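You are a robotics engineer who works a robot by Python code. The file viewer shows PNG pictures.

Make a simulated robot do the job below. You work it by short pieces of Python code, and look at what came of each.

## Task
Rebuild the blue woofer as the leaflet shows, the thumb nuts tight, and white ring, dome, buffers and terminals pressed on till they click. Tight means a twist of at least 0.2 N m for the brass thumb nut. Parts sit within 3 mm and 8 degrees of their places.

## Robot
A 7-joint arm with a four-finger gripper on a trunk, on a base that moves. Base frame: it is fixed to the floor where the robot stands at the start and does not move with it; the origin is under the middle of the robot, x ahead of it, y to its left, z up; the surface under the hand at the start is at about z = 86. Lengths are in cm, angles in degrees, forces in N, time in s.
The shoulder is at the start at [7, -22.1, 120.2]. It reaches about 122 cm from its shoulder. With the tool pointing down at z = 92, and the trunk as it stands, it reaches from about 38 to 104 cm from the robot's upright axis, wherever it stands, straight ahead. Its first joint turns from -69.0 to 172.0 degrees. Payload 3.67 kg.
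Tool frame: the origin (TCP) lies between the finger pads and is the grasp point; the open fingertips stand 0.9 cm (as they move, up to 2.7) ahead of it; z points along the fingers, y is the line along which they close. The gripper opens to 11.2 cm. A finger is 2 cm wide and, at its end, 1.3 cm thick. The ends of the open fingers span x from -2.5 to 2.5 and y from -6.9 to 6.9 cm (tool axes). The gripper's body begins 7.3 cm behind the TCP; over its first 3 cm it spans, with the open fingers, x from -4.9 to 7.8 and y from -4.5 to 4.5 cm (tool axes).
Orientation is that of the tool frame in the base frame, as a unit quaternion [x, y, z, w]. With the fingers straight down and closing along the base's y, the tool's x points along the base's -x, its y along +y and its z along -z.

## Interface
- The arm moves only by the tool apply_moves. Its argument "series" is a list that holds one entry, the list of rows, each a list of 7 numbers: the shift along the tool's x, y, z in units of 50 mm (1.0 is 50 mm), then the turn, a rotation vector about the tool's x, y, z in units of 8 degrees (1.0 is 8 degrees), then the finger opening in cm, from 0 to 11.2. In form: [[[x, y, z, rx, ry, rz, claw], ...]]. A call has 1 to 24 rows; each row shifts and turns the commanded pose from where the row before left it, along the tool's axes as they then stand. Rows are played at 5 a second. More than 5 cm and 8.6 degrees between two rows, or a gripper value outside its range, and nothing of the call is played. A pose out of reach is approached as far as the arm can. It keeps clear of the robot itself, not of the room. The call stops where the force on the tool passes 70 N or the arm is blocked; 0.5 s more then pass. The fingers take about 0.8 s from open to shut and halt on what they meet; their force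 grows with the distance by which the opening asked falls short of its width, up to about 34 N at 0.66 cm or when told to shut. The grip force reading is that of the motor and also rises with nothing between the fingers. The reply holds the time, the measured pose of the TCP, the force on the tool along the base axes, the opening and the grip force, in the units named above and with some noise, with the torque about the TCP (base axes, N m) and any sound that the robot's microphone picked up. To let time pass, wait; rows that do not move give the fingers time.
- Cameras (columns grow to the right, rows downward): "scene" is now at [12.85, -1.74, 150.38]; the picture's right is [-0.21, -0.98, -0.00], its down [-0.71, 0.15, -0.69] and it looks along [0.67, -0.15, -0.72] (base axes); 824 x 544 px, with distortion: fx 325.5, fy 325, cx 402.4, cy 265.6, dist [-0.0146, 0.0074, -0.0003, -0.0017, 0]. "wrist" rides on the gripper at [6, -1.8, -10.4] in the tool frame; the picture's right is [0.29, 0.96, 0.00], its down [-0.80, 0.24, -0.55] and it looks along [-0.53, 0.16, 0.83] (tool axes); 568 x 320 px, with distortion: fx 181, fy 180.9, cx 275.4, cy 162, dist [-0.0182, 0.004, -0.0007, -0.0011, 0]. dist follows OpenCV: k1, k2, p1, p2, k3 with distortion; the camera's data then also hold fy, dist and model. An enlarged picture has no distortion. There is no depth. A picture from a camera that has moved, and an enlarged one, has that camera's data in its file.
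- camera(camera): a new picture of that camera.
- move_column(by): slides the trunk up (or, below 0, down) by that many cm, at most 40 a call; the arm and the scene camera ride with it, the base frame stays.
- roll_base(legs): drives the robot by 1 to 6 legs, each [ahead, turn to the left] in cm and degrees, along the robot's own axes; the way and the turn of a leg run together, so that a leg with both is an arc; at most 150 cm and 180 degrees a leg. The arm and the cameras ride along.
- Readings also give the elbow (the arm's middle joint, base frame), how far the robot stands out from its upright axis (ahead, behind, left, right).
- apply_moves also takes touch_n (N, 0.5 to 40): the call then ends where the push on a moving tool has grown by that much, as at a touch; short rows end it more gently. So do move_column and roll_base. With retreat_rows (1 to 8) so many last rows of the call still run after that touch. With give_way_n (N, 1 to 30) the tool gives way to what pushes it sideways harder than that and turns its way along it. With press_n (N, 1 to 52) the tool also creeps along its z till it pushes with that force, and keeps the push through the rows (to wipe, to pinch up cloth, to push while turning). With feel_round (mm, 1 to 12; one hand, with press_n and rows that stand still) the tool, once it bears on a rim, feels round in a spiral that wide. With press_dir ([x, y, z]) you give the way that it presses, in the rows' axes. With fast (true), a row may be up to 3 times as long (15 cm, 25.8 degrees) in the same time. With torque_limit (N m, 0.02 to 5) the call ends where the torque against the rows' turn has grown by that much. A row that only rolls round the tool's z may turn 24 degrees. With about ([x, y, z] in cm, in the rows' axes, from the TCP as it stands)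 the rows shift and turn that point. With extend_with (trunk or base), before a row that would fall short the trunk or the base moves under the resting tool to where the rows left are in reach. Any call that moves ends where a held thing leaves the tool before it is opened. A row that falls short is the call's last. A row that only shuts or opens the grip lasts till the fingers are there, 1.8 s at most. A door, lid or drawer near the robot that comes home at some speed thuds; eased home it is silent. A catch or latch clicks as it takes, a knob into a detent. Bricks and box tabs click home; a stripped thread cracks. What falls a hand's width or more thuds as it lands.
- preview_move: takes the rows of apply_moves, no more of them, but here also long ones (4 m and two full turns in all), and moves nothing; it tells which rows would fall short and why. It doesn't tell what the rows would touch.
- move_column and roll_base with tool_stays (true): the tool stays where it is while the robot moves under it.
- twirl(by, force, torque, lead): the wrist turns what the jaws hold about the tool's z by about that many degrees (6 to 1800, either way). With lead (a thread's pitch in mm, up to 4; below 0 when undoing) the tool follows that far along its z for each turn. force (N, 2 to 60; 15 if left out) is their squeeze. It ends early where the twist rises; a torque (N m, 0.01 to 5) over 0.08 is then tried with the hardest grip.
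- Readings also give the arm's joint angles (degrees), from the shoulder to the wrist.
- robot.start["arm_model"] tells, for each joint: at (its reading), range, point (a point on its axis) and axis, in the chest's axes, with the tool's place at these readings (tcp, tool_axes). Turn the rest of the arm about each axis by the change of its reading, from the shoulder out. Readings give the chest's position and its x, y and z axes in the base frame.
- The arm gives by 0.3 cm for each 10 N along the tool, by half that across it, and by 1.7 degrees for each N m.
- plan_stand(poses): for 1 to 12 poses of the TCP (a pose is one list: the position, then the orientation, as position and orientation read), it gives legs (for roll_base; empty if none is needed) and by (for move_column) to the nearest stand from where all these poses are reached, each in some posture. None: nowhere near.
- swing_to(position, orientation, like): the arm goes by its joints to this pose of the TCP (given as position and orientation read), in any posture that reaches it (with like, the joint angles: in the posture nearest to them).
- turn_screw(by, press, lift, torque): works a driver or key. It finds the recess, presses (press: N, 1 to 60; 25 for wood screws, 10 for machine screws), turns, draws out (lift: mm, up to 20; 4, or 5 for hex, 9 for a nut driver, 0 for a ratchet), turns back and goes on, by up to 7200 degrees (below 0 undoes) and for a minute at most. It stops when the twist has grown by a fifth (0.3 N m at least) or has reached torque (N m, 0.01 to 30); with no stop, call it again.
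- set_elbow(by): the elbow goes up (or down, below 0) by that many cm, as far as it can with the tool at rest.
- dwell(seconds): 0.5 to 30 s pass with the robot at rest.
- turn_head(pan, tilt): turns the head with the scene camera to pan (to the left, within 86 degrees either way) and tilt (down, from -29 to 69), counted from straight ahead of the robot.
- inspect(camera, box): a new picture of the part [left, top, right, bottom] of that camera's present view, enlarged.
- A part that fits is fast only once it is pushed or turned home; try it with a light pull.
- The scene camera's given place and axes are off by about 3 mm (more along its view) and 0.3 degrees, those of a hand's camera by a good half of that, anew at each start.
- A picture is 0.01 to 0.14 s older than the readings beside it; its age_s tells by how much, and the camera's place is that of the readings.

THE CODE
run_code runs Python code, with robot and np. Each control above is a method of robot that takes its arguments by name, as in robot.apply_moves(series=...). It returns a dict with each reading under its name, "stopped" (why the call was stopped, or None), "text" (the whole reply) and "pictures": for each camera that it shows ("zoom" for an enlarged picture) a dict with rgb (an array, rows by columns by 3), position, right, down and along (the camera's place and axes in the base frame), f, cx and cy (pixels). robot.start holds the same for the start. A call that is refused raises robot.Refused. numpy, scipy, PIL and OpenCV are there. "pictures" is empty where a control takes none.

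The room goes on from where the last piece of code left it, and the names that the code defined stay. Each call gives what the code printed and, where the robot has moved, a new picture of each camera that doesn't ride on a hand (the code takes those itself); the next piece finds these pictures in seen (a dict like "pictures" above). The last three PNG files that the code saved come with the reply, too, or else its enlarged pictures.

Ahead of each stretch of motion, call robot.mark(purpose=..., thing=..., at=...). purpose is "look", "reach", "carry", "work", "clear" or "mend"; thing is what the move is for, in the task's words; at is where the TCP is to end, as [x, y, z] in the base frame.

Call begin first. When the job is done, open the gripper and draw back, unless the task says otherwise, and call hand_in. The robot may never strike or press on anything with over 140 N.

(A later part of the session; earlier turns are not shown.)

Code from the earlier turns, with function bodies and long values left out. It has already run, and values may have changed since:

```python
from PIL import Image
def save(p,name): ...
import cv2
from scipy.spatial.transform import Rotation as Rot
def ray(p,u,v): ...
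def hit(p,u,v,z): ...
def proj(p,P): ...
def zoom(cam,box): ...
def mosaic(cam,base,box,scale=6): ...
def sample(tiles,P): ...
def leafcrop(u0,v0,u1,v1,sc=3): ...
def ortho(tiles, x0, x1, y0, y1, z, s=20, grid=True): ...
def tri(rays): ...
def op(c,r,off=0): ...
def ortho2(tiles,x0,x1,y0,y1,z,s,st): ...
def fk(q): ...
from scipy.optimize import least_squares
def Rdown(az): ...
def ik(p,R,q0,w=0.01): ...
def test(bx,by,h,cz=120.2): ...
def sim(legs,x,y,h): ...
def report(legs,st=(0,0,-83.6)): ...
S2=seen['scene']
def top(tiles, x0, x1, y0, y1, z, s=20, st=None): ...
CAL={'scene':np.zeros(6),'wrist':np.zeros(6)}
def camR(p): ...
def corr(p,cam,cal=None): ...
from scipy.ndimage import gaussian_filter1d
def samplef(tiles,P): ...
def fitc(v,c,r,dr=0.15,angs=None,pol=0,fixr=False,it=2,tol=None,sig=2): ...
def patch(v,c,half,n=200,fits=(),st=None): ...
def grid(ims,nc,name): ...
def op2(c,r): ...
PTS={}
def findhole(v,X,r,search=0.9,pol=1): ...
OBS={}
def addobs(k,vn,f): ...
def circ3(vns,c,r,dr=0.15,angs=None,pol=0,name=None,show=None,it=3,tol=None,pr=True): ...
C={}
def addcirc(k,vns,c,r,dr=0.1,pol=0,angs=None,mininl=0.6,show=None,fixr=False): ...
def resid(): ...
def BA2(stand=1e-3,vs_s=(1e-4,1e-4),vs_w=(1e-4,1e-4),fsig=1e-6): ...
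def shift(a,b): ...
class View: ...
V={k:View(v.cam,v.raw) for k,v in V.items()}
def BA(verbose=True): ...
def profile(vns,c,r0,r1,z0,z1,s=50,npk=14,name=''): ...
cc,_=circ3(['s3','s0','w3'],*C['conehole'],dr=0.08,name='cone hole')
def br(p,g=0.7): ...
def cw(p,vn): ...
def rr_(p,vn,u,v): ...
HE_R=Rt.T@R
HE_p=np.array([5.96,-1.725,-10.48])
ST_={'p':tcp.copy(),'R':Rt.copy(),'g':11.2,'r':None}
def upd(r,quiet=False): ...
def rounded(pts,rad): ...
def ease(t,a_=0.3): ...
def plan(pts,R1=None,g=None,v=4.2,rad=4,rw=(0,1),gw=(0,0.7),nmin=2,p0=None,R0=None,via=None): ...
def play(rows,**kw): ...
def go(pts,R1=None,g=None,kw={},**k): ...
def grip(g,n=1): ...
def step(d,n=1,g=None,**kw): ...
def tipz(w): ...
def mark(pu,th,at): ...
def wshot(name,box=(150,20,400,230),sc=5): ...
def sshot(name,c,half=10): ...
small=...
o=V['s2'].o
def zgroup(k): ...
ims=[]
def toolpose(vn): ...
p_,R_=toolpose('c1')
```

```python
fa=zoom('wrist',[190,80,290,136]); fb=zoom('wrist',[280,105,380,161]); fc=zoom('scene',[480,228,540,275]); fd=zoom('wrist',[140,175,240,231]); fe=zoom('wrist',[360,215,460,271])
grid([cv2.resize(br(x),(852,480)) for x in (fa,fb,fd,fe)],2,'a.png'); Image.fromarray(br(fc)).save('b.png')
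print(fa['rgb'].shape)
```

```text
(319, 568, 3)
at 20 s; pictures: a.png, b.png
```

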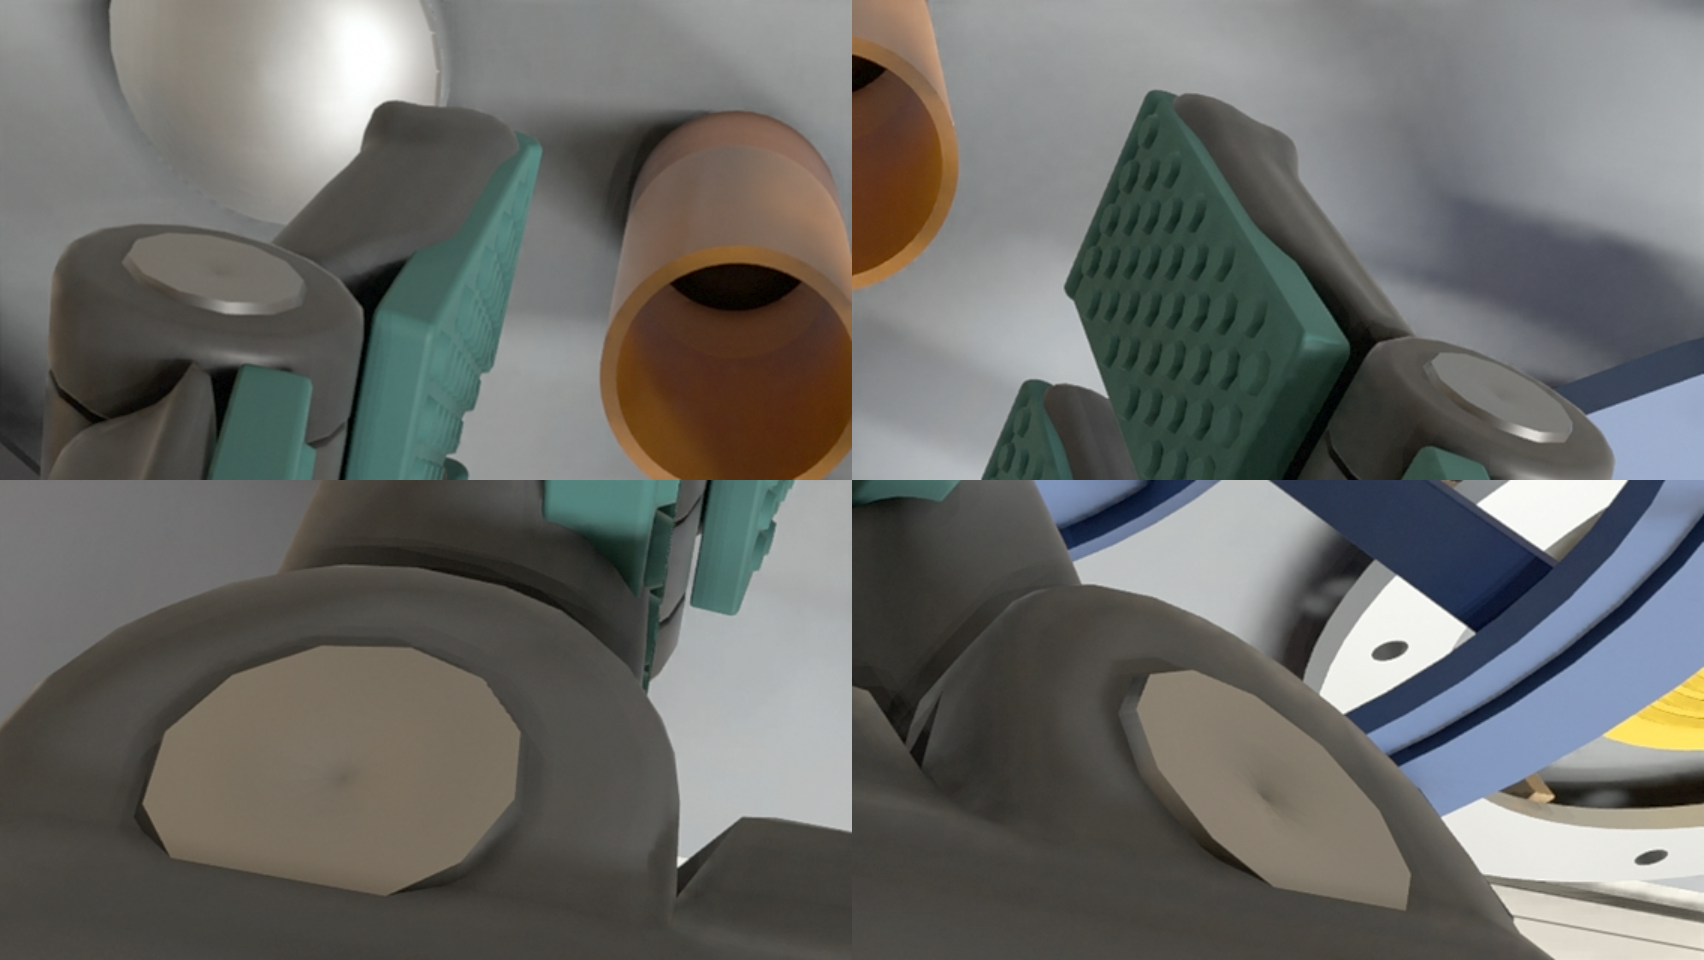

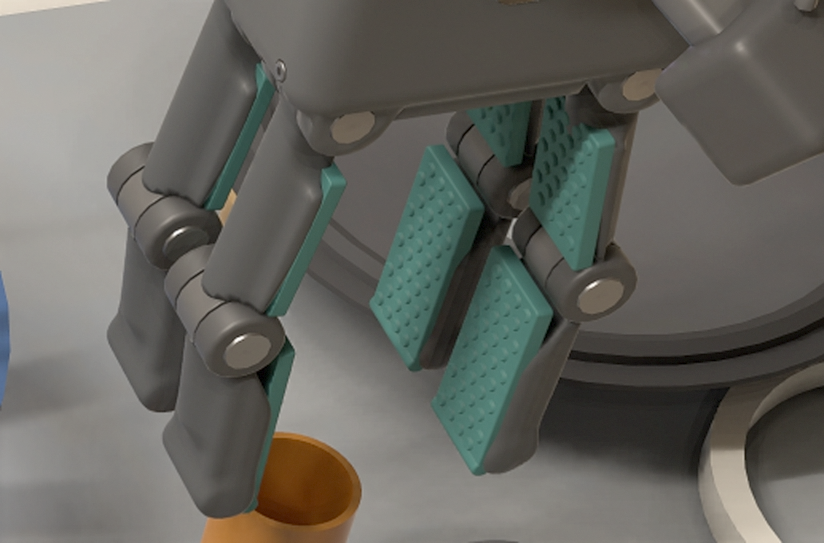

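```python
p_,R_=toolpose('c1')
def T_(nm,ra,rb):
    X,e=tri([ra,rb]); t=R_.T@(X-p_); print(nm,e,'tool',t.round(3)); return t
k1=T_('pinR',rr_(fa,'c1',219/1.5,270/1.5),rr_(fc,'s4',599,296))
k2=T_('pinL',rr_(fb,'c1',(1502-852)/1.5,392/1.5),rr_(fc,'s4',248,352))
b1=T_('baseR',rr_(fd,'c1',343/1.5,(776-480)/1.5),rr_(fc,'s4',644,83))
b2=T_('baseL',rr_(fe,'c1',(1268-852)/1.5,(795-480)/1.5),rr_(fc,'s4',353,126))
T_('tipR',rr_(fa,'c1',540/1.5,143/1.5),rr_(fc,'s4',476,472))
T_('tipL',rr_(fb,'c1',(1150-852)/1.5,93/1.5),rr_(fc,'s4',256,508))
T_('tipR2',rr_(fa,'c1',491/1.5,372/1.5),rr_(fc,'s4',433,405))
print(np.linalg.norm((k1-b1)[1:]),np.linalg.norm((k2-b2)[1:]))
for u,v in [(476,472),(433,405),(412,368),(371,303)]:
    o,d=rr_(fc,'s4',u,v); o=R_.T@(o-p_); d=R_.T@d; print((o+d*(-2.35-o[1])/d[1]).round(3))
```

```text
pinR [0.007 0.007] tool [ 2.688 -3.559 -2.426]
pinL [0.01 0.01] tool [ 2.708  3.613 -2.429]
baseR [0. 0.] tool [ 2.767 -2.746 -8.025]
baseL [0.006 0.006] tool [ 2.698  2.811 -7.962]
tipR [0.033 0.033] tool [ 2.584 -2.304  2.312]
tipL [0.021 0.021] tool [2.532 2.332 2.397]
tipR2 [0.066 0.066] tool [ 0.573 -2.301  2.374]
5.658145788582488 5.590759433998706
[ 2.577 -2.35   2.355]
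[ 0.607 -2.35   2.414]
[-0.426 -2.35   2.363]
[-2.421 -2.35   2.4  ]
at 20 s; pictures: none, as the robot has not moved
```

```python
HE_p=np.array([5.88,-1.75,-10.48])
def tipz(w): return 2.7-(5.6-np.sqrt(5.6**2-(w/2+1.33-2.8)**2))
def usevision(vn):
    p_,R_=toolpose(vn); print('vision-reading',(p_-ST_['p']).round(3),np.degrees(Rot.from_matrix(R_@ST_['R'].T).as_rotvec()).round(2)); ST_['p']=p_; ST_['R']=R_
usevision('c1')
co=PTS['coil']
r=go([[co[0],co[1],93.8]],Rdown(-93.5),v=1.6)
r=grip(2.25)
v=wshot('c2',(170,60,380,200),5); sshot('c2s',[co[0],co[1],92])
save(zoom('wrist',[170,60,390,200]),'b.png'); save(V['c2s'].raw[0],'c.png')
```

```text
vision-reading [ 0.046  0.054 -0.083] [-0.    0.16  0.04]
t 21.4 p [98.24, -25.9, 93.68] az -93.6 z [0.004 0.004] F [-0.1, -0.6, 0.8] T [-0.02, 0.0, -0.03] w 4.53 gf 0.0 q [145.5, 16.5, -6.6, 122.9, -26.6, -22.2, 10.3]   ["joints allow a turn about the tool's z of: [210.0, -220.0]"]
t 21.9 p [98.36, -25.97, 93.87] az -93.6 z [0.003 0.003] F [-0.7, 0.5, 0.6] T [-0.02, 0.05, -0.01] w 2.56 gf 8.9 q [145.6, 16.6, -6.6, 122.9, -26.6, -22.3, 10.2]   ['mean force: [0.1, -0.09, 0.2]', "joints allow a turn about the tool's z of: [210.0, -220.0]"]
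at 22 s; pictures: scene, b.png, c.png
```

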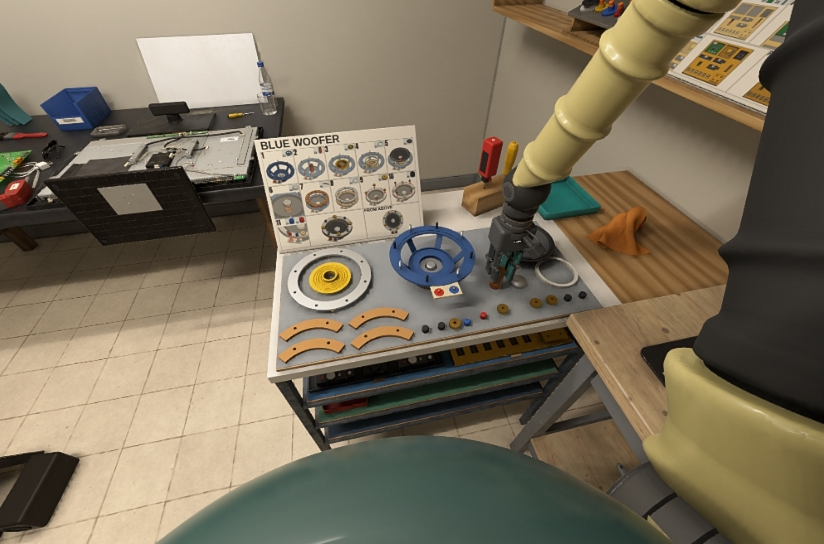

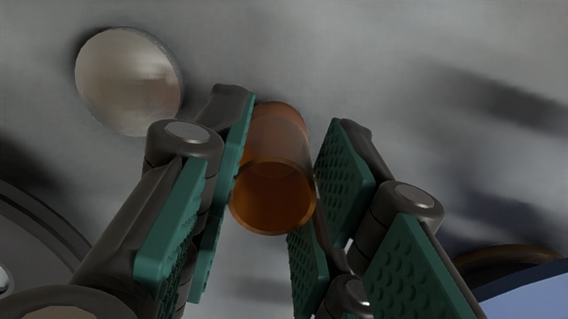

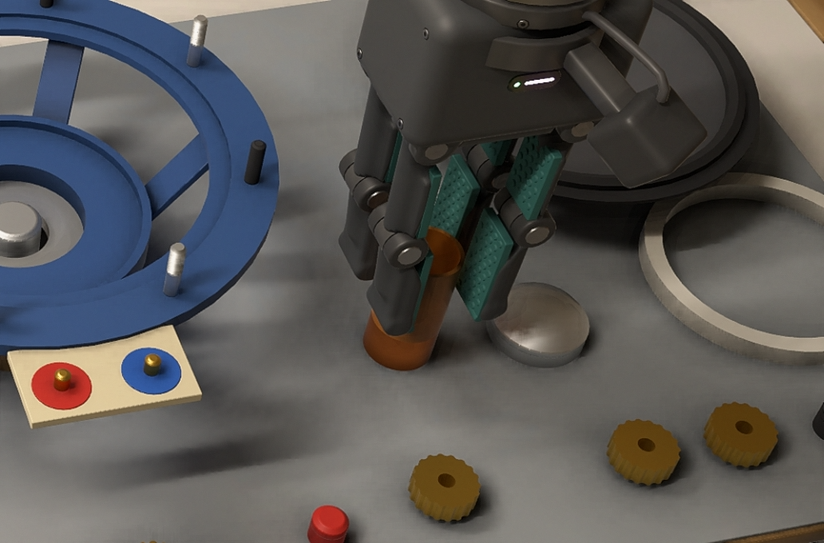

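```python
B=PTS['bore'].copy()
mark('carry','coil',[B[0],B[1],94.8])
p=ST_['p']
r=go([[p[0],p[1],106.5],[B[0],B[1],106.5],[B[0],B[1],98.5]],Rdown(-93.5),rad=5,v=3.8)
v=wshot('c3',(60,0,500,260),4); sshot('c3s',[B[0],B[1],94])
save(v.full,'a.png'); save(zoom('wrist',[170,40,390,200]),'b.png'); save(V['c3s'].raw[0],'c.png')
```

```text
t 24.8 p [83.6, -17.93, 98.3] az -93.0 z [-0.001  0.004] F [1.2, -0.4, 0.3] T [0.01, 0.0, 0.0] w 2.56 gf 12.9 q [144.2, 6.7, 6.8, 115.4, -18.7, -30.5, 17.8]   ["joints allow a turn about the tool's z of: [110.0, -230.0]"]
at 25 s; pictures: scene, a.png, b.png, c.png
```

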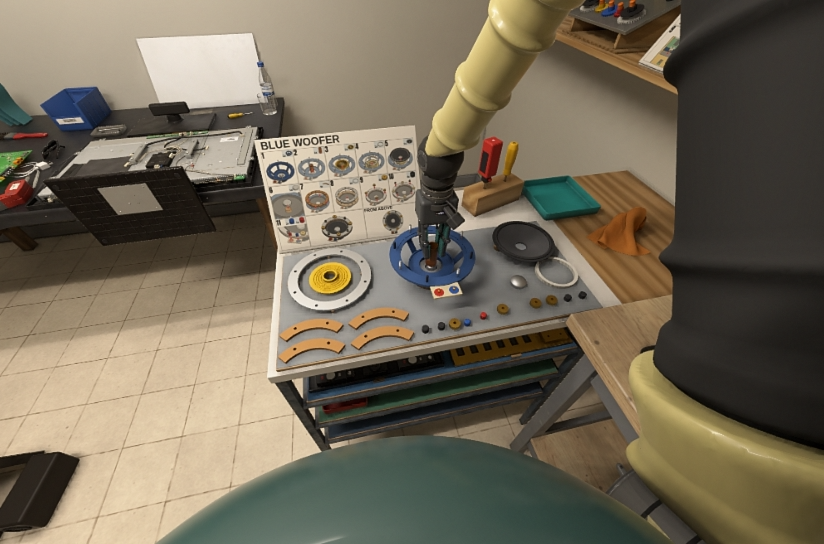

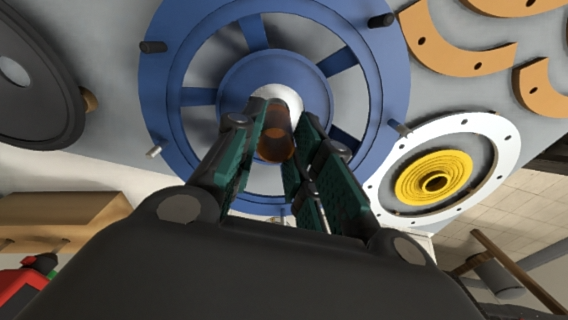

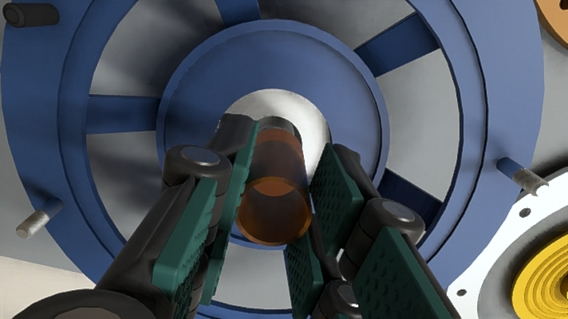

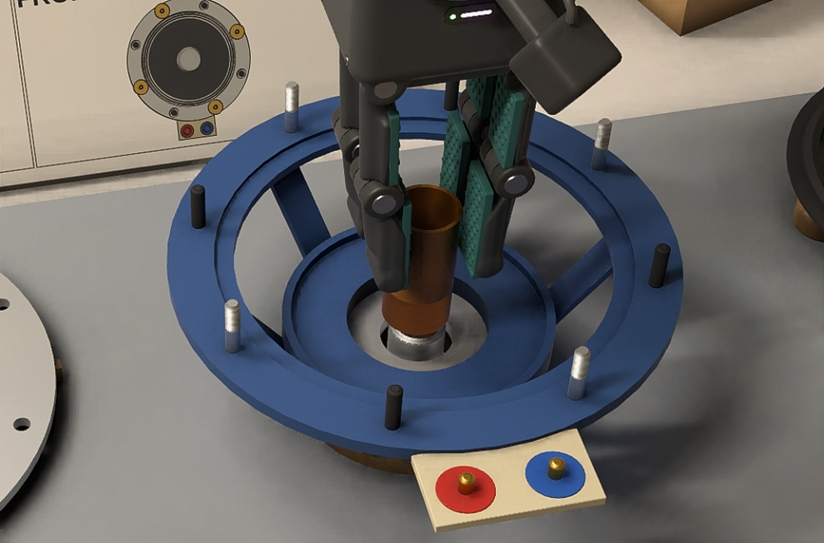

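```python
def occluded(v,P,w):
    # rays from the wrist camera to the points P, against boxes for body and fingers (tool frame)
    o,R=v.pose(); d=(P-o)@R@HE_R.T; L=np.linalg.norm(d,axis=-1); d=d/L[...,None]; t=tipz(w); yk=w/2+1.33
    bx=[([-3.1,-4.5,-25],[3.1,4.5,-7.6])]
    for s in (1,-1):
        for lo,hi in [([-2.65,w/2-0.1,t-5],[2.65,w/2+1.7,t+0.05]),([-2.85,yk-1.3,t-6.1],[2.85,yk+1.15,t-3.9]),([-3.0,1.6,-9],[3.0,4.0,-6.8])]+[([-2.7,2.8+(yk-2.8)*f-1.45,-8+(t+3)*f-0.9],[2.7,2.8+(yk-2.8)*f+1.1,-8+(t+3)*f+0.9]) for f in (0.25,0.5,0.75)]:
            lo,hi=np.array(lo),np.array(hi)
            if s<0: lo[1],hi[1]=-hi[1],-lo[1]
            bx.append((lo,hi))
    m=np.zeros(L.shape,bool)
    for lo,hi in bx:
        t1=(np.array(lo)-HE_p)/d; t2=(np.array(hi)-HE_p)/d; tn=np.minimum(t1,t2).max(-1); tf=np.maximum(t1,t2).min(-1); m|=(tn<tf)&(tf>0)&(tn<L)
    return m
def edges(v,c,r,dr,angs,pol=0,w=None,Rm=None,sig=2,smin=0.01):
    an=np.radians(np.array(angs,float)); D=np.stack([np.cos(an),np.sin(an),0*an],-1)
    if Rm is not None: D=D@Rm.T
    rr=np.linspace(r-dr,r+dr,61); P=np.array(c)+D[:,None]*rr[None,:,None]
    im,ok=samplef(v.t,P); ok=ok.all(1); o,R=v.pose(); ok&=((P[:,30]-o)@R[:,2]>0.25*np.linalg.norm(P[:,30]-o,axis=1))
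    if w is not None and v.cam=='wrist': ok&=~occluded(v,P[:,::30],w).any(1)
    g=gaussian_filter1d(np.sqrt(np.clip(im,0,None)+8),sig,axis=1,order=1); s=np.linalg.norm(g,axis=2) if pol==0 else pol*g.sum(2)
    j=s[:,2:-2].argmax(1)+2; i=np.arange(len(j)); ok&=(j>2)&(j<58)&(s[i,j]>smin)
    den=s[i,j-1]-2*s[i,j]+s[i,j+1]; off=np.clip(np.where(den<0,0.5*(s[i,j-1]-s[i,j+1])/np.minimum(den,-1e-9),0),-1,1)
    X=(np.array(c)+D*(rr[j]+off*(rr[1]-rr[0]))[:,None])[ok]; d=(X-o)@R
    return d/np.linalg.norm(d,axis=1,keepdims=True),X
def localize(vn,circs,w,drs=(0.3,0.15,0.08),pr=True):
    v=V[vn]; Rn=camR(v.raw[0]); Pn=np.array(v.raw[0]['position'])
    for dr in drs:
        E=[(np.array(c),r,edges(v,c,r,min(dr,0.8*r),np.arange(0,360,max(3,min(15,20/r))),pol,w)[0]) for c,r,pol in circs]
        def f(dv,raw=False):
            c=CAL['wrist']+dv; o=Pn+Rn@c[:3]; R=Rn@Rot.from_rotvec(np.radians(c[3:])).as_matrix(); out=[]
            for cc_,r,d in E:
                dd=d@R.T; X=o+dd*((cc_[2]-o[2])/dd[:,2])[:,None]; out.append(np.linalg.norm(X[:,:2]-cc_[:2],axis=1)-r)
            if raw: return out
            return np.r_[np.concatenate(out)/0.015,dv/np.repeat((0.1,0.1),3)]
        x=least_squares(f,v.dv,loss='soft_l1',f_scale=1).x; s=least_squares(f,x,loss='cauchy',f_scale=1.5); v.dv=s.x
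    out=f(s.x,True)
    if pr: print(vn,'dv',s.x.round(3),'sd',np.sqrt(np.diag(np.linalg.inv(s.jac.T@s.jac))).round(3),[(round(r,2),len(o_),round(float(np.median(o_)),3),round(float(np.mean(abs(o_)<0.03)),1)) for (c,r,_),o_ in zip(E,out) if len(o_)>3])
def fit3(vns,c,r,dr=(0.25,0.1),pol=0,w=None,angs=None,free='xyz',Rm=None,name='',show=None):
    c=np.array(c,float); Rm=np.eye(3) if Rm is None else Rm
    for d_ in dr:
        E=[]
        for vn in vns:
            an=angs.get(vn) if isinstance(angs,dict) else angs
            d,X=edges(V[vn],c,r,d_,np.arange(0,360,4) if an is None else an,pol,w,Rm); o,R=V[vn].pose(); E.append((o,d@R.T))
        def un(x):
            return np.array([x[0],x[1],x[2] if 'z' in free else c[2]]),(x[3] if 'r' in free else r),(Rot.from_rotvec([x[4],x[5],0]).as_matrix()@Rm if 't' in free else Rm)
        def f(x):
            c_,r_,R_=un(x); n=R_[:,2]
            return np.r_[np.concatenate([np.linalg.norm(o+d*(((c_-o)@n)/(d@n))[:,None]-c_,axis=1)-r_ for o,d in E]),1e-3*(x-x0)]
        x0=np.r_[c,r,0,0]; x=least_squares(f,x0,loss='soft_l1',f_scale=0.015).x; s=least_squares(f,x,loss='cauchy',f_scale=0.015); c,r,Rm=un(s.x)
    print(name,c.round(3),'r %.3f'%r,('n',Rm[:,2].round(4)) if 't' in free else '','n',[len(d) for o,d in E],'inl %.2f'%np.mean(abs(s.fun[:-6])<0.025))
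    if show is not None:
        for vn,(o,d) in zip(vns,E):
            X=o+d*((c[2]-o[2])/d[:,2])[:,None]; show.append(patch(V[vn],c,r*1.2+0.3,400,[dict(pts=X,c=c)]))
    return c,r,Rm
Bz=lambda z: np.array([B[0],B[1],z])
ims=[]
for nm,z,r in [('flange',95.11,10.39),('recess',95.11,8.48),('ledge',94.91,7.68),('cup out',91.71,5.7),('cup in',91.71,5.32),('bore',91.31,2.99)]:
    C[nm]=fit3(['s0','s3','w3','w0'],Bz(z),r,dr=(0.08,0.06),free='xyzr',w=11.2,name=nm)
C['coneout']=fit3(['s0','s3','c1'],[*PTS['conehole'][:2],90.03],8.42,dr=(0.08,0.05),free='xyzrt',name='cone lip')
```

```text
flange [ 83.719 -17.901  95.106] r 10.371  n [86, 89, 64, 20] inl 0.89
recess [ 83.719 -17.899  95.106] r 8.472  n [66, 88, 60, 18] inl 0.94
ledge [ 83.721 -17.897  94.912] r 7.675  n [78, 87, 58, 19] inl 0.88
cup out [ 83.721 -17.895  91.707] r 5.691  n [62, 72, 60, 17] inl 0.85
cup in [ 83.723 -17.897  91.705] r 5.322  n [63, 75, 59, 19] inl 0.91
bore [ 83.72  -17.899  91.308] r 2.989  n [90, 90, 54, 7] inl 0.96
cone lip [111.698 -14.835  89.997] r 8.380 ('n', array([0.0006, 0.0002, 1.    ])) n [84, 89, 66] inl 0.89
at 25 s; pictures: none, as the robot has not moved
```

```python
B=np.array([83.721,-17.898,91.308])
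LM={'flange':(Bz(95.106),10.371,0),'recess':(Bz(95.106),8.472,0),'ledge':(Bz(94.912),7.675,0),'cupout':(Bz(91.707),5.691,0),'cupin':(Bz(91.706),5.322,0),'bore':(Bz(91.308),2.989,0),
    'red':(PTS['red'],1.097,0),'blue':(PTS['blue'],1.097,0),'spider':(PTS['spider'],1.488,1),'conehole':(PTS['conehole'],1.495,0),'conelip':(C['coneout'][0],8.38,0)}
for i in range(1,9): LM['h%d'%i]=(PTS['h%d'%i],0.347,1); LM['g%d'%i]=(PTS['g%d'%i],0.341,1)
for i in range(1,5): LM['nut%d'%i]=(PTS['nut%d'%i],0.328,1)
localize('c3',list(LM.values()),2.56)
p_,R_=toolpose('c3'); print(p_,R_[:,2],ST_['p'])
ims=[]
ct=fit3(['c3','c3s'],[p_[0],p_[1],p_[2]-0.7],1.238,dr=(0.12,0.06),pol=1,w=2.2,name='coil top',show=ims)
cb=fit3(['c3','c3s'],[p_[0],p_[1],p_[2]-6.5],1.39,dr=(0.15,0.08),pol=1,w=2.2,angs={'c3':np.arange(-150,-30,4),'c3s':np.arange(-190,-30,4)},name='coil bottom',show=ims)
grid(ims,4,'a.png'); print('in tool',R_.T@(ct[0]-p_),R_.T@(cb[0]-p_),'error',cb[0]-B)
```

```text
c3 dv [ 0.001  0.019  0.02  -0.078  0.027 -0.001] sd [0.003 0.004 0.002 0.013 0.006 0.005] [(10.37, 45, 0.005, 0.9), (8.47, 56, 0.0, 1.0), (7.67, 65, -0.003, 0.7), (5.69, 53, -0.003, 1.0), (5.32, 50, 0.001, 0.9), (2.99, 23, 0.002, 0.8), (1.49, 27, -0.006, 1.0), (1.5, 19, -0.004, 0.6), (8.38, 52, -0.011, 0.5), (0.34, 24, -0.043, 0.4), (0.35, 24, 0.006, 1.0), (0.35, 24, 0.005, 1.0), (0.34, 24, 0.003, 1.0), (0.35, 24, -0.031, 0.4), (0.34, 13, -0.031, 0.5), (0.35, 24, -0.008, 0.8), (0.35, 24, -0.009, 0.7), (0.34, 24, 0.004, 1.0)]
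[ 83.6613 -17.8894  98.3032] [-0.0007  0.0026 -1.    ] [ 83.6  -17.93  98.3 ]
coil top [ 83.691 -17.819  97.514] r 1.238  n [38, 86] inl 0.71
coil bottom [ 83.569 -17.893  91.836] r 1.390  n [22, 35] inl 0.60
in tool [-0.0703 -0.0264  0.7897] [0.0255 0.0864 6.4669] error [-0.152   0.0046  0.5283]
at 25 s; pictures: a.png
```

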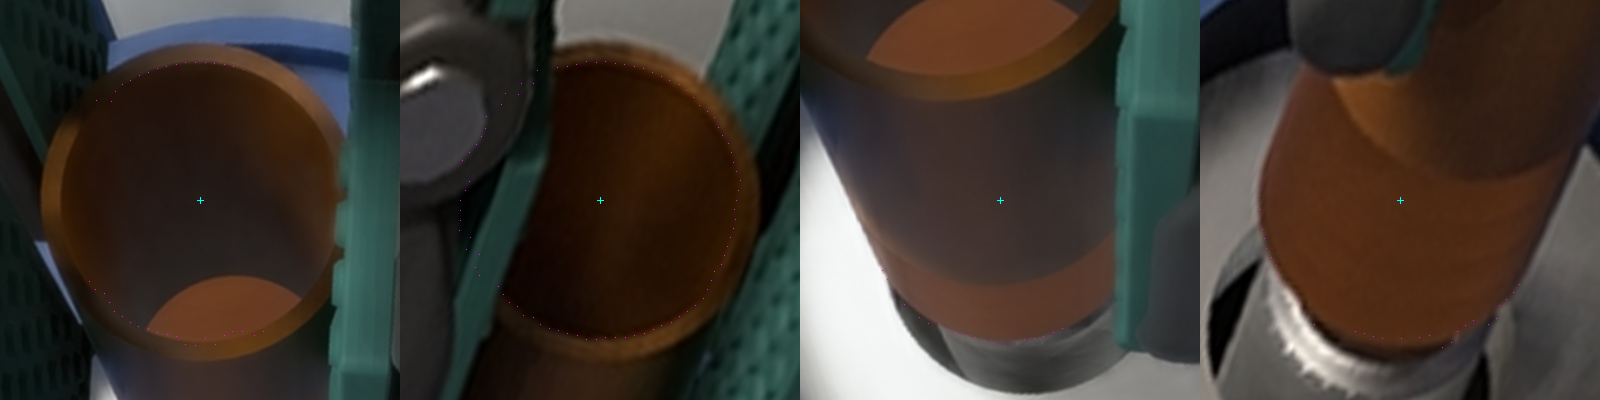

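```python
def overlay(vn,center,half,circs,n=600,gam=0.7):
    # perspective crop about a point, with projected circles (c,r[,colour])
    v=V[vn]; o,R=v.pose(); z=np.array(center)-o; L=np.linalg.norm(z); z/=L
    x=np.cross(z,[0,0,1.]) if abs(z[2])<0.98 else R[:,0]-z*(z@R[:,0]); x/=np.linalg.norm(x); y=np.cross(z,x)
    g=(np.arange(n)-n/2)*2*half/n; P=np.array(center)+g[None,:,None]*x+g[:,None,None]*y
    im,_=samplef(v.t,P); im=((np.clip(im,0,255)/255)**gam*255).astype(np.uint8)
    for ci in circs:
        c,r=ci[:2]; an=np.linspace(0,2*np.pi,max(24,int(r*n/half*0.8)),endpoint=False); X=np.array(c)+r*np.stack([np.cos(an),np.sin(an),0*an],-1)-o
        for u,w_ in zip((X@x)/(X@z)*L*n/2/half+n/2,(X@y)/(X@z)*L*n/2/half+n/2): cv2.circle(im,(int(round(u*16)),int(round(w_*16))),12,ci[2] if len(ci)>2 else (0,255,255),-1,cv2.LINE_AA,4)
    return im
cs=[([83.68,-17.84,97.514],1.39),([83.66,-17.86,93.3],1.39,(255,255,0)),([83.65,-17.87,91.75],1.39),(Bz(90.33),1.56,(0,255,0))]
grid([overlay('c3s',[83.7,-17.9,93.6],4,cs,800),overlay('c3',[83.7,-17.9,94],3,cs,800)],2,'a.png')
```

```text
at 25 s; pictures: a.png
```

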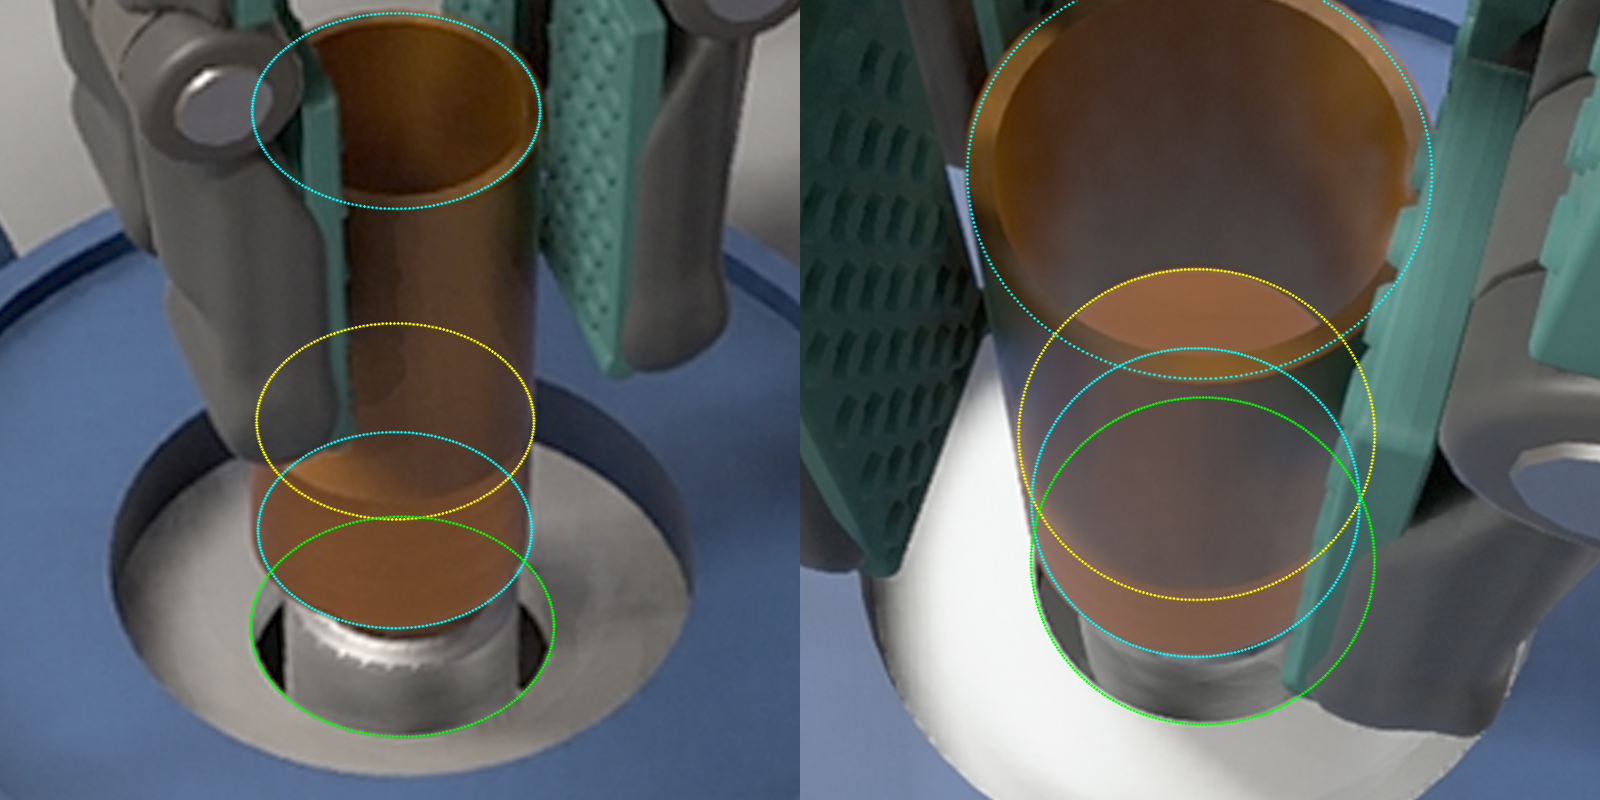

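```python
def rowsw(ds,g=None,rot=None):
    R=ST_['R']; out=[]
    for i,d in enumerate(ds):
        rv=np.zeros(3) if rot is None or i>0 else R.T@np.array(rot)/8
        out.append(list(R.T@np.array(d,float)/5)+list(rv)+[ST_['g'] if g is None else g])
    return out
mark('carry','coil',[B[0],B[1],94.8])
r=play(rowsw([[0.09,-0.03,-0.25]]+[[0,0,-0.35]]*2+[[0,0,-0.45]]*4+[[0,0,-0.2]]*8),touch_n=5)
sshot('t',[B[0],B[1],94]); save(V['t'].raw[0],'c.png'); print(r['text'])
```

```text
t 26.3 p [83.67, -17.83, 97.55] az -93.0 z [-0.003  0.003] F [0.8, -1.0, -0.5] T [-0.03, -0.06, 0.03] w 2.56 gf 13.3 q [143.4, 6.5, 6.6, 115.4, -18.7, -29.7, 17.7] STOP stopped in row 5: the force on the tool changed by as much as was asked; the commanded pose now lies on the row's line, as far along as the tool got ["joints allow a turn about the tool's z of: [110.0, -230.0]", "stopped in row 5: the force on the tool changed by as much as was asked; the commanded pose now lies on the row's line, as far along as the tool got"]
t: 26.3
position: [83.67, -17.83, 97.55]
orientation: [-0.688, 0.725, 0.002, 0.0]
wrist_force: [0.8, -1.0, -0.5]
torque: [-0.03, -0.06, 0.03]
grip_width: 2.56
grasp_force: 13.3
joint angles: [143.4, 6.5, 6.6, 115.4, -18.7, -29.7, 17.7]
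elbow: [89.57, -44.44, 159.54]
joints allow a turn about the tool's z of: [110.0, -230.0]
trunk travel left (down, up): [-65.0, 19.0]
robot x, y, heading: [59.34, -83.41, 86.8]
stands out: [73.3, 28.0, 30.0, 34.3]
chest position: [59.6, -83.37, 120.2]
chest axes: [[0.0556, 0.9985, -0.0004], [-0.9985, 0.0556, 0.0002], [0.0003, 0.0003, 1.0]]
head pan, tilt: [-12.3, 46.5]
stopped in row 5: the force on the tool changed by as much as was asked; the commanded pose now lies on the row's line, as far along as the tool got
at 26 s; pictures: scene, c.png
```

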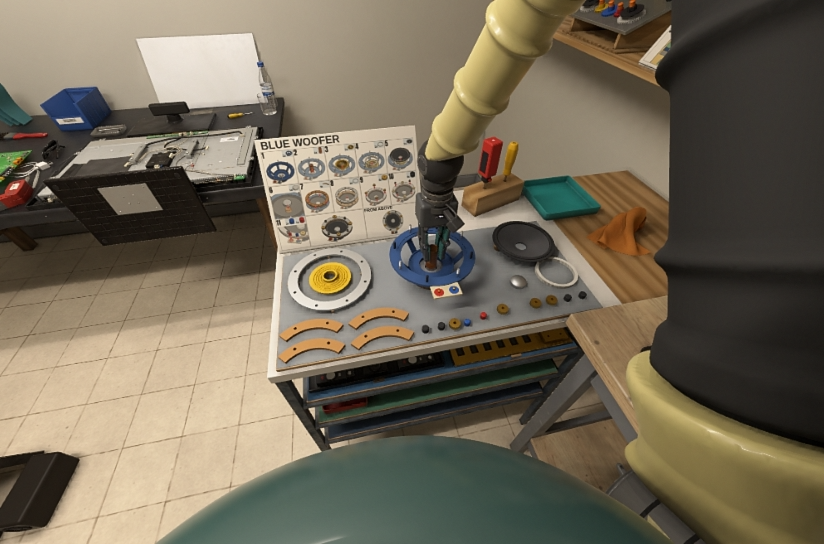

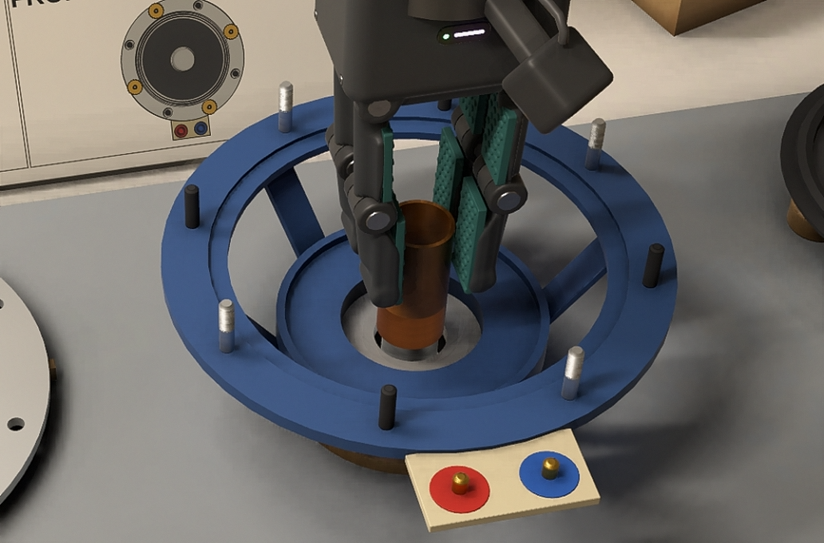

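```python
v=wshot('c4',(60,0,500,260),4); sshot('c4s',[B[0],B[1],94])
localize('c4',list(LM.values()),2.56)
p_,R_=toolpose('c4'); print(p_,R_[:,2],ST_['p'])
ims=[]
ct=fit3(['c4'],[p_[0],p_[1],p_[2]-0.75],1.238,dr=(0.12,0.06),pol=1,w=1.0,name='coil top',show=ims,angs=np.arange(-140,110,4))
ct=fit3(['c4','c4s'],ct[0],1.238,dr=(0.1,0.06),pol=1,angs={'c4':np.r_[np.arange(-140,-50,4),np.arange(50,190,4)],'c4s':np.arange(-110,110,4)},name='coil top',show=ims)
cb=fit3(['c4','c4s'],[p_[0],p_[1],p_[2]-6.5],1.42,dr=(0.12,0.06),pol=1,w=2.2,angs={'c4':np.arange(-170,-30,3),'c4s':np.arange(-200,-20,3)},name='coil bottom',show=ims)
grid(ims,5,'b.png'); print('in tool',R_.T@(ct[0]-p_),R_.T@(cb[0]-p_),'error',cb[0]-B)
cs=[(ct[0],1.39),(cb[0],1.42),(Bz(90.33),1.56,(0,255,0))]
grid([overlay('c4s',[83.7,-17.9,93.2],4,cs,800),overlay('c4',[83.7,-17.9,93.5],3,cs,800)],2,'a.png')
```

```text
c4 dv [-0.098 -0.134  0.021 -0.011 -0.028 -0.009] sd [0.003 0.004 0.002 0.013 0.006 0.005] [(10.37, 43, 0.005, 0.9), (8.47, 55, 0.001, 1.0), (7.67, 64, -0.003, 0.7), (5.69, 53, -0.003, 1.0), (5.32, 48, -0.002, 1.0), (2.99, 22, 0.0, 0.8), (1.49, 27, -0.007, 0.9), (1.5, 14, -0.005, 0.8), (8.38, 49, -0.012, 0.5), (0.34, 24, -0.035, 0.4), (0.35, 24, 0.004, 1.0), (0.35, 24, 0.007, 1.0), (0.34, 24, 0.004, 1.0), (0.35, 24, -0.042, 0.3), (0.34, 11, -0.022, 0.5), (0.35, 24, -0.043, 0.3), (0.35, 24, -0.01, 0.8), (0.34, 24, 0.005, 1.0)]
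[ 83.6845 -17.9092  97.4779] [-0.0009  0.0026 -1.    ] [ 83.67 -17.83  97.55]
coil top [ 83.792 -17.867  96.728] r 1.238  n [2] inl 1.00
coil top [ 83.694 -17.822  96.682] r 1.238  n [56, 55] inl 0.78
coil bottom [ 83.637 -17.907  90.976] r 1.420  n [33, 55] inl 0.70
in tool [-0.0852 -0.006   0.7961] [0.017  0.0402 6.5024] error [-0.0837 -0.0089 -0.3325]
at 26 s; pictures: b.png, a.png
```

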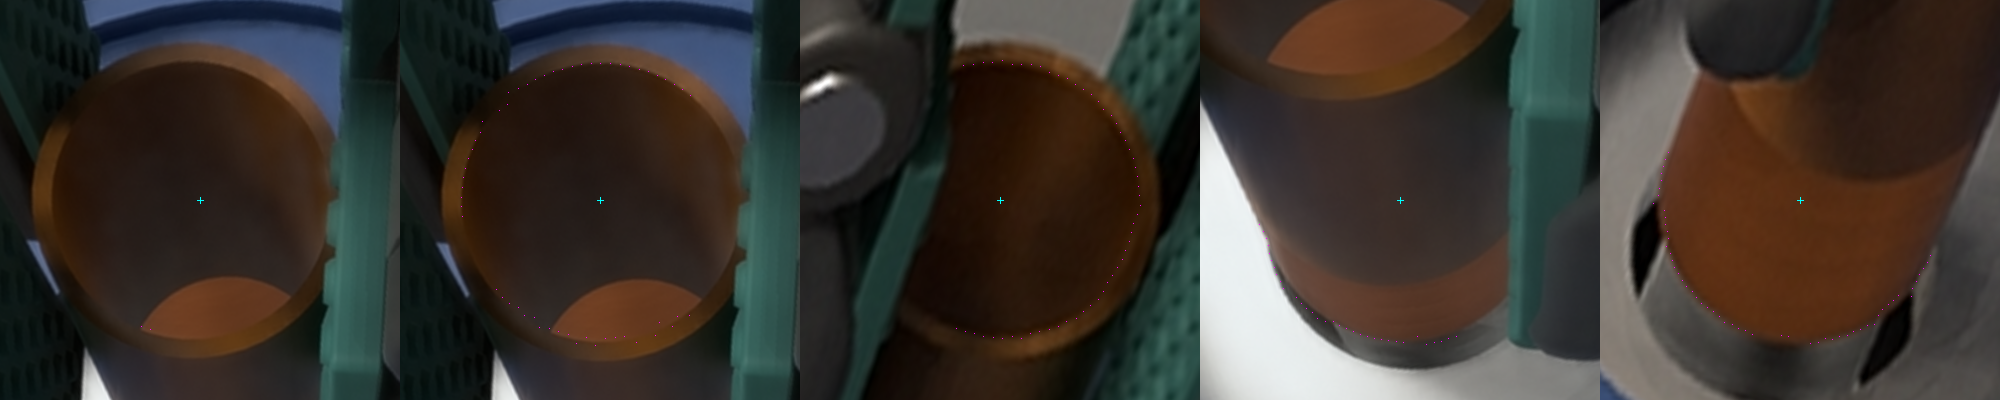

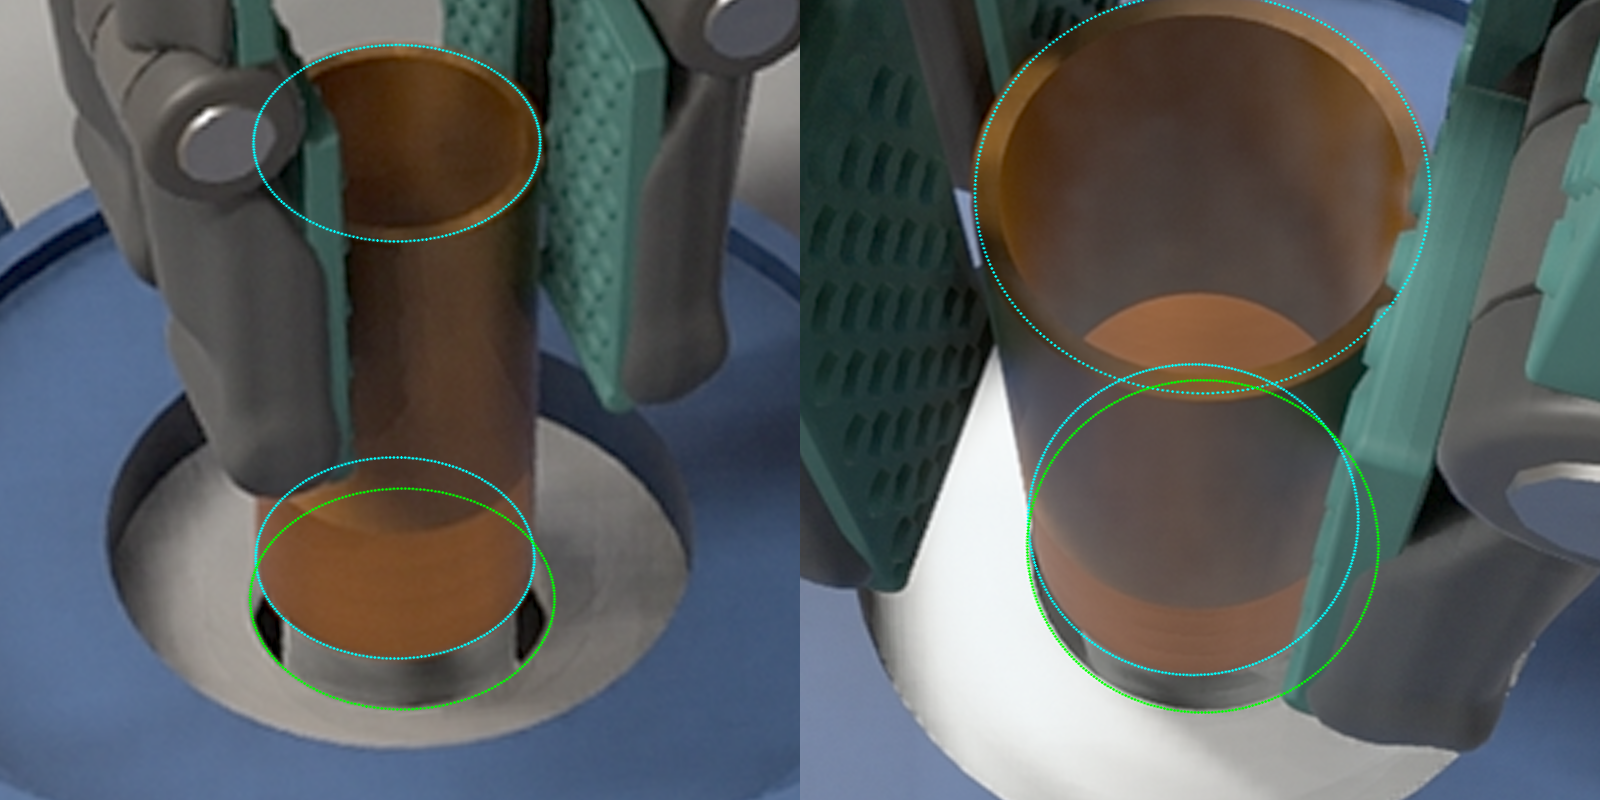

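```python
r=play(rowsw([[0.09,-0.02,0],[0,0,-0.15],[0,0,-0.2]]+[[0,0,-0.4]]*4+[[0,0,-0.2]]*8),touch_n=8)
v=wshot('c5',(60,0,500,260),4); sshot('c5s',[B[0],B[1],94]); save(V['c5s'].raw[0],'c.png')
localize('c5',list(LM.values()),2.56,pr=False)
p_,R_=toolpose('c5'); print(p_,R_[:,2],ST_['p'])
```

```text
t 29.7 p [83.68, -17.98, 94.71] az -93.1 z [0.003 0.008] F [-1.5, 0.0, 1.6] T [0.0, -0.01, 0.01] w 2.56 gf 12.5 q [140.8, 5.7, 6.0, 115.5, -18.8, -26.5, 18.0] STOP stopped in row 14: the force on the tool changed by as much as was asked; the commanded pose now lies on the row's line, as far along as the tool got ["joints allow a turn about the tool's z of: [120.0, -230.0]", "stopped in row 14: the force on the tool changed by as much as was asked; the commanded pose now lies on the row's line, as far along as the tool got"]
[ 83.7129 -17.9581  94.6743] [ 0.001   0.0059 -1.    ] [ 83.68 -17.98  94.71]
at 30 s; pictures: scene, c.png
```

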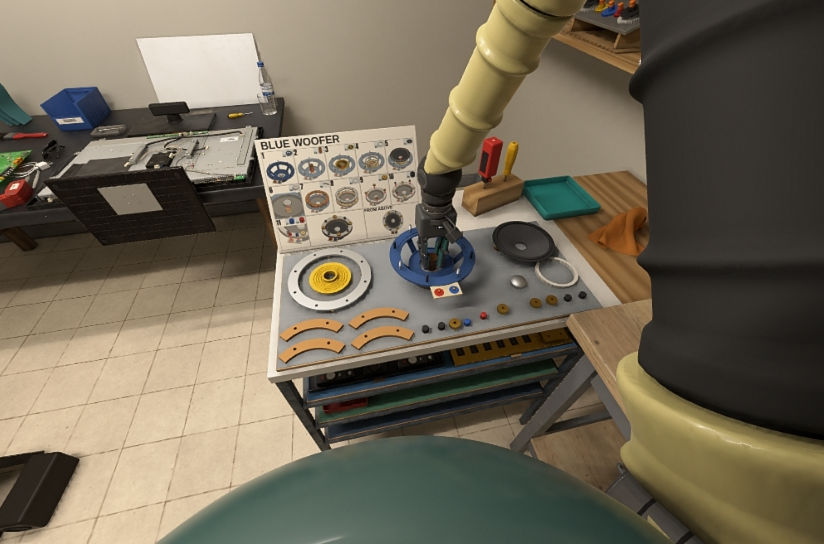

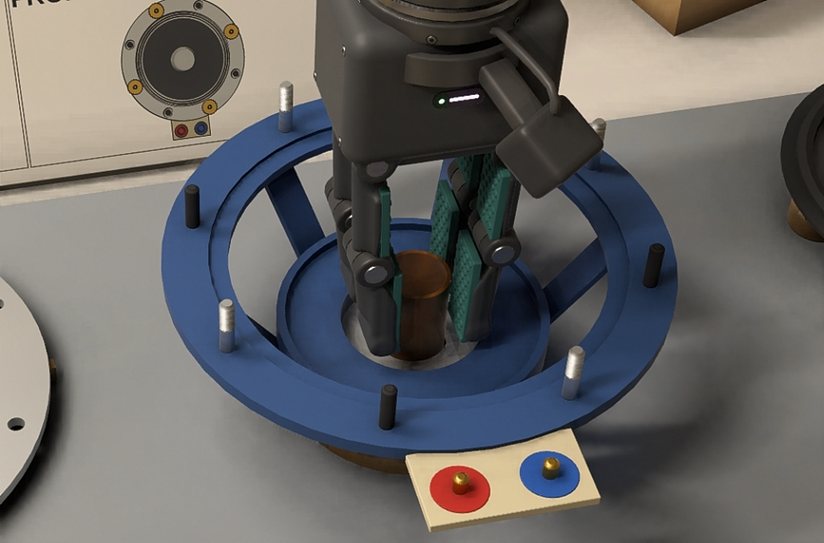

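```python
sp=PTS['spider']; p=ST_['p'].copy()
mark('clear','coil',[p[0],p[1],102])
r=grip(3.8)
mark('reach','spider',[sp[0],sp[1],91.2])
r=go([[p[0],p[1],103],[sp[0],sp[1],103],[sp[0],sp[1],91.9]],Rdown(-93.5),5.2,rad=5)
v=wshot('p1',(60,0,500,260),4); sshot('p1s',[sp[0],sp[1],90]); save(V['p1s'].raw[0],'c.png'); save(v.full,'a.png')
localize('p1',list(LM.values()),5.2)
p_,R_=toolpose('p1'); print(p_,R_[:,2],ST_['p'])
sshot('t',Bz(93.9)); ims=[]
coil=fit3(['t'],Bz(93.95),1.238,dr=(0.2,0.08),pol=1,free='xy',name='coil top',show=ims); save(V['t'].raw[0],'b.png')
```

```text
t 30.2 p [83.61, -18.22, 94.71] az -93.1 z [-0.001 -0.001] F [0.8, 0.0, 0.1] T [-0.01, -0.01, 0.02] w 3.78 gf 0.1 q [140.7, 5.9, 6.1, 115.3, -18.8, -27.2, 17.8]   ['mean force: [-0.01, 0.3, 0.38]', "joints allow a turn about the tool's z of: [120.0, -230.0]"]
t 33.3 p [58.76, -12.33, 91.73] az -93.8 z [-0.001 -0.001] F [-0.4, 0.3, -0.8] T [0.05, 0.0, 0.0] w 5.17 gf 0.1 q [133.7, -13.3, 18.6, 100.5, -8.6, -32.3, 30.1]   ["joints allow a turn about the tool's z of: [20.0, -240.0]"]
p1 dv [-0.099  0.156  0.     0.007 -0.058  0.053] sd [0.017 0.019 0.01  0.08  0.056 0.033] [(1.49, 27, 0.007, 1.0), (0.35, 23, 0.011, 0.9), (0.35, 24, 0.014, 1.0), (0.35, 24, 0.012, 1.0)]
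[ 58.8272 -12.3332  91.7602] [-0.     -0.0014 -1.    ] [ 58.76 -12.33  91.73]
coil top [ 83.701 -17.991  93.95 ] r 1.238  n [90] inl 0.99
at 33 s; pictures: scene, c.png, a.png, b.png
```

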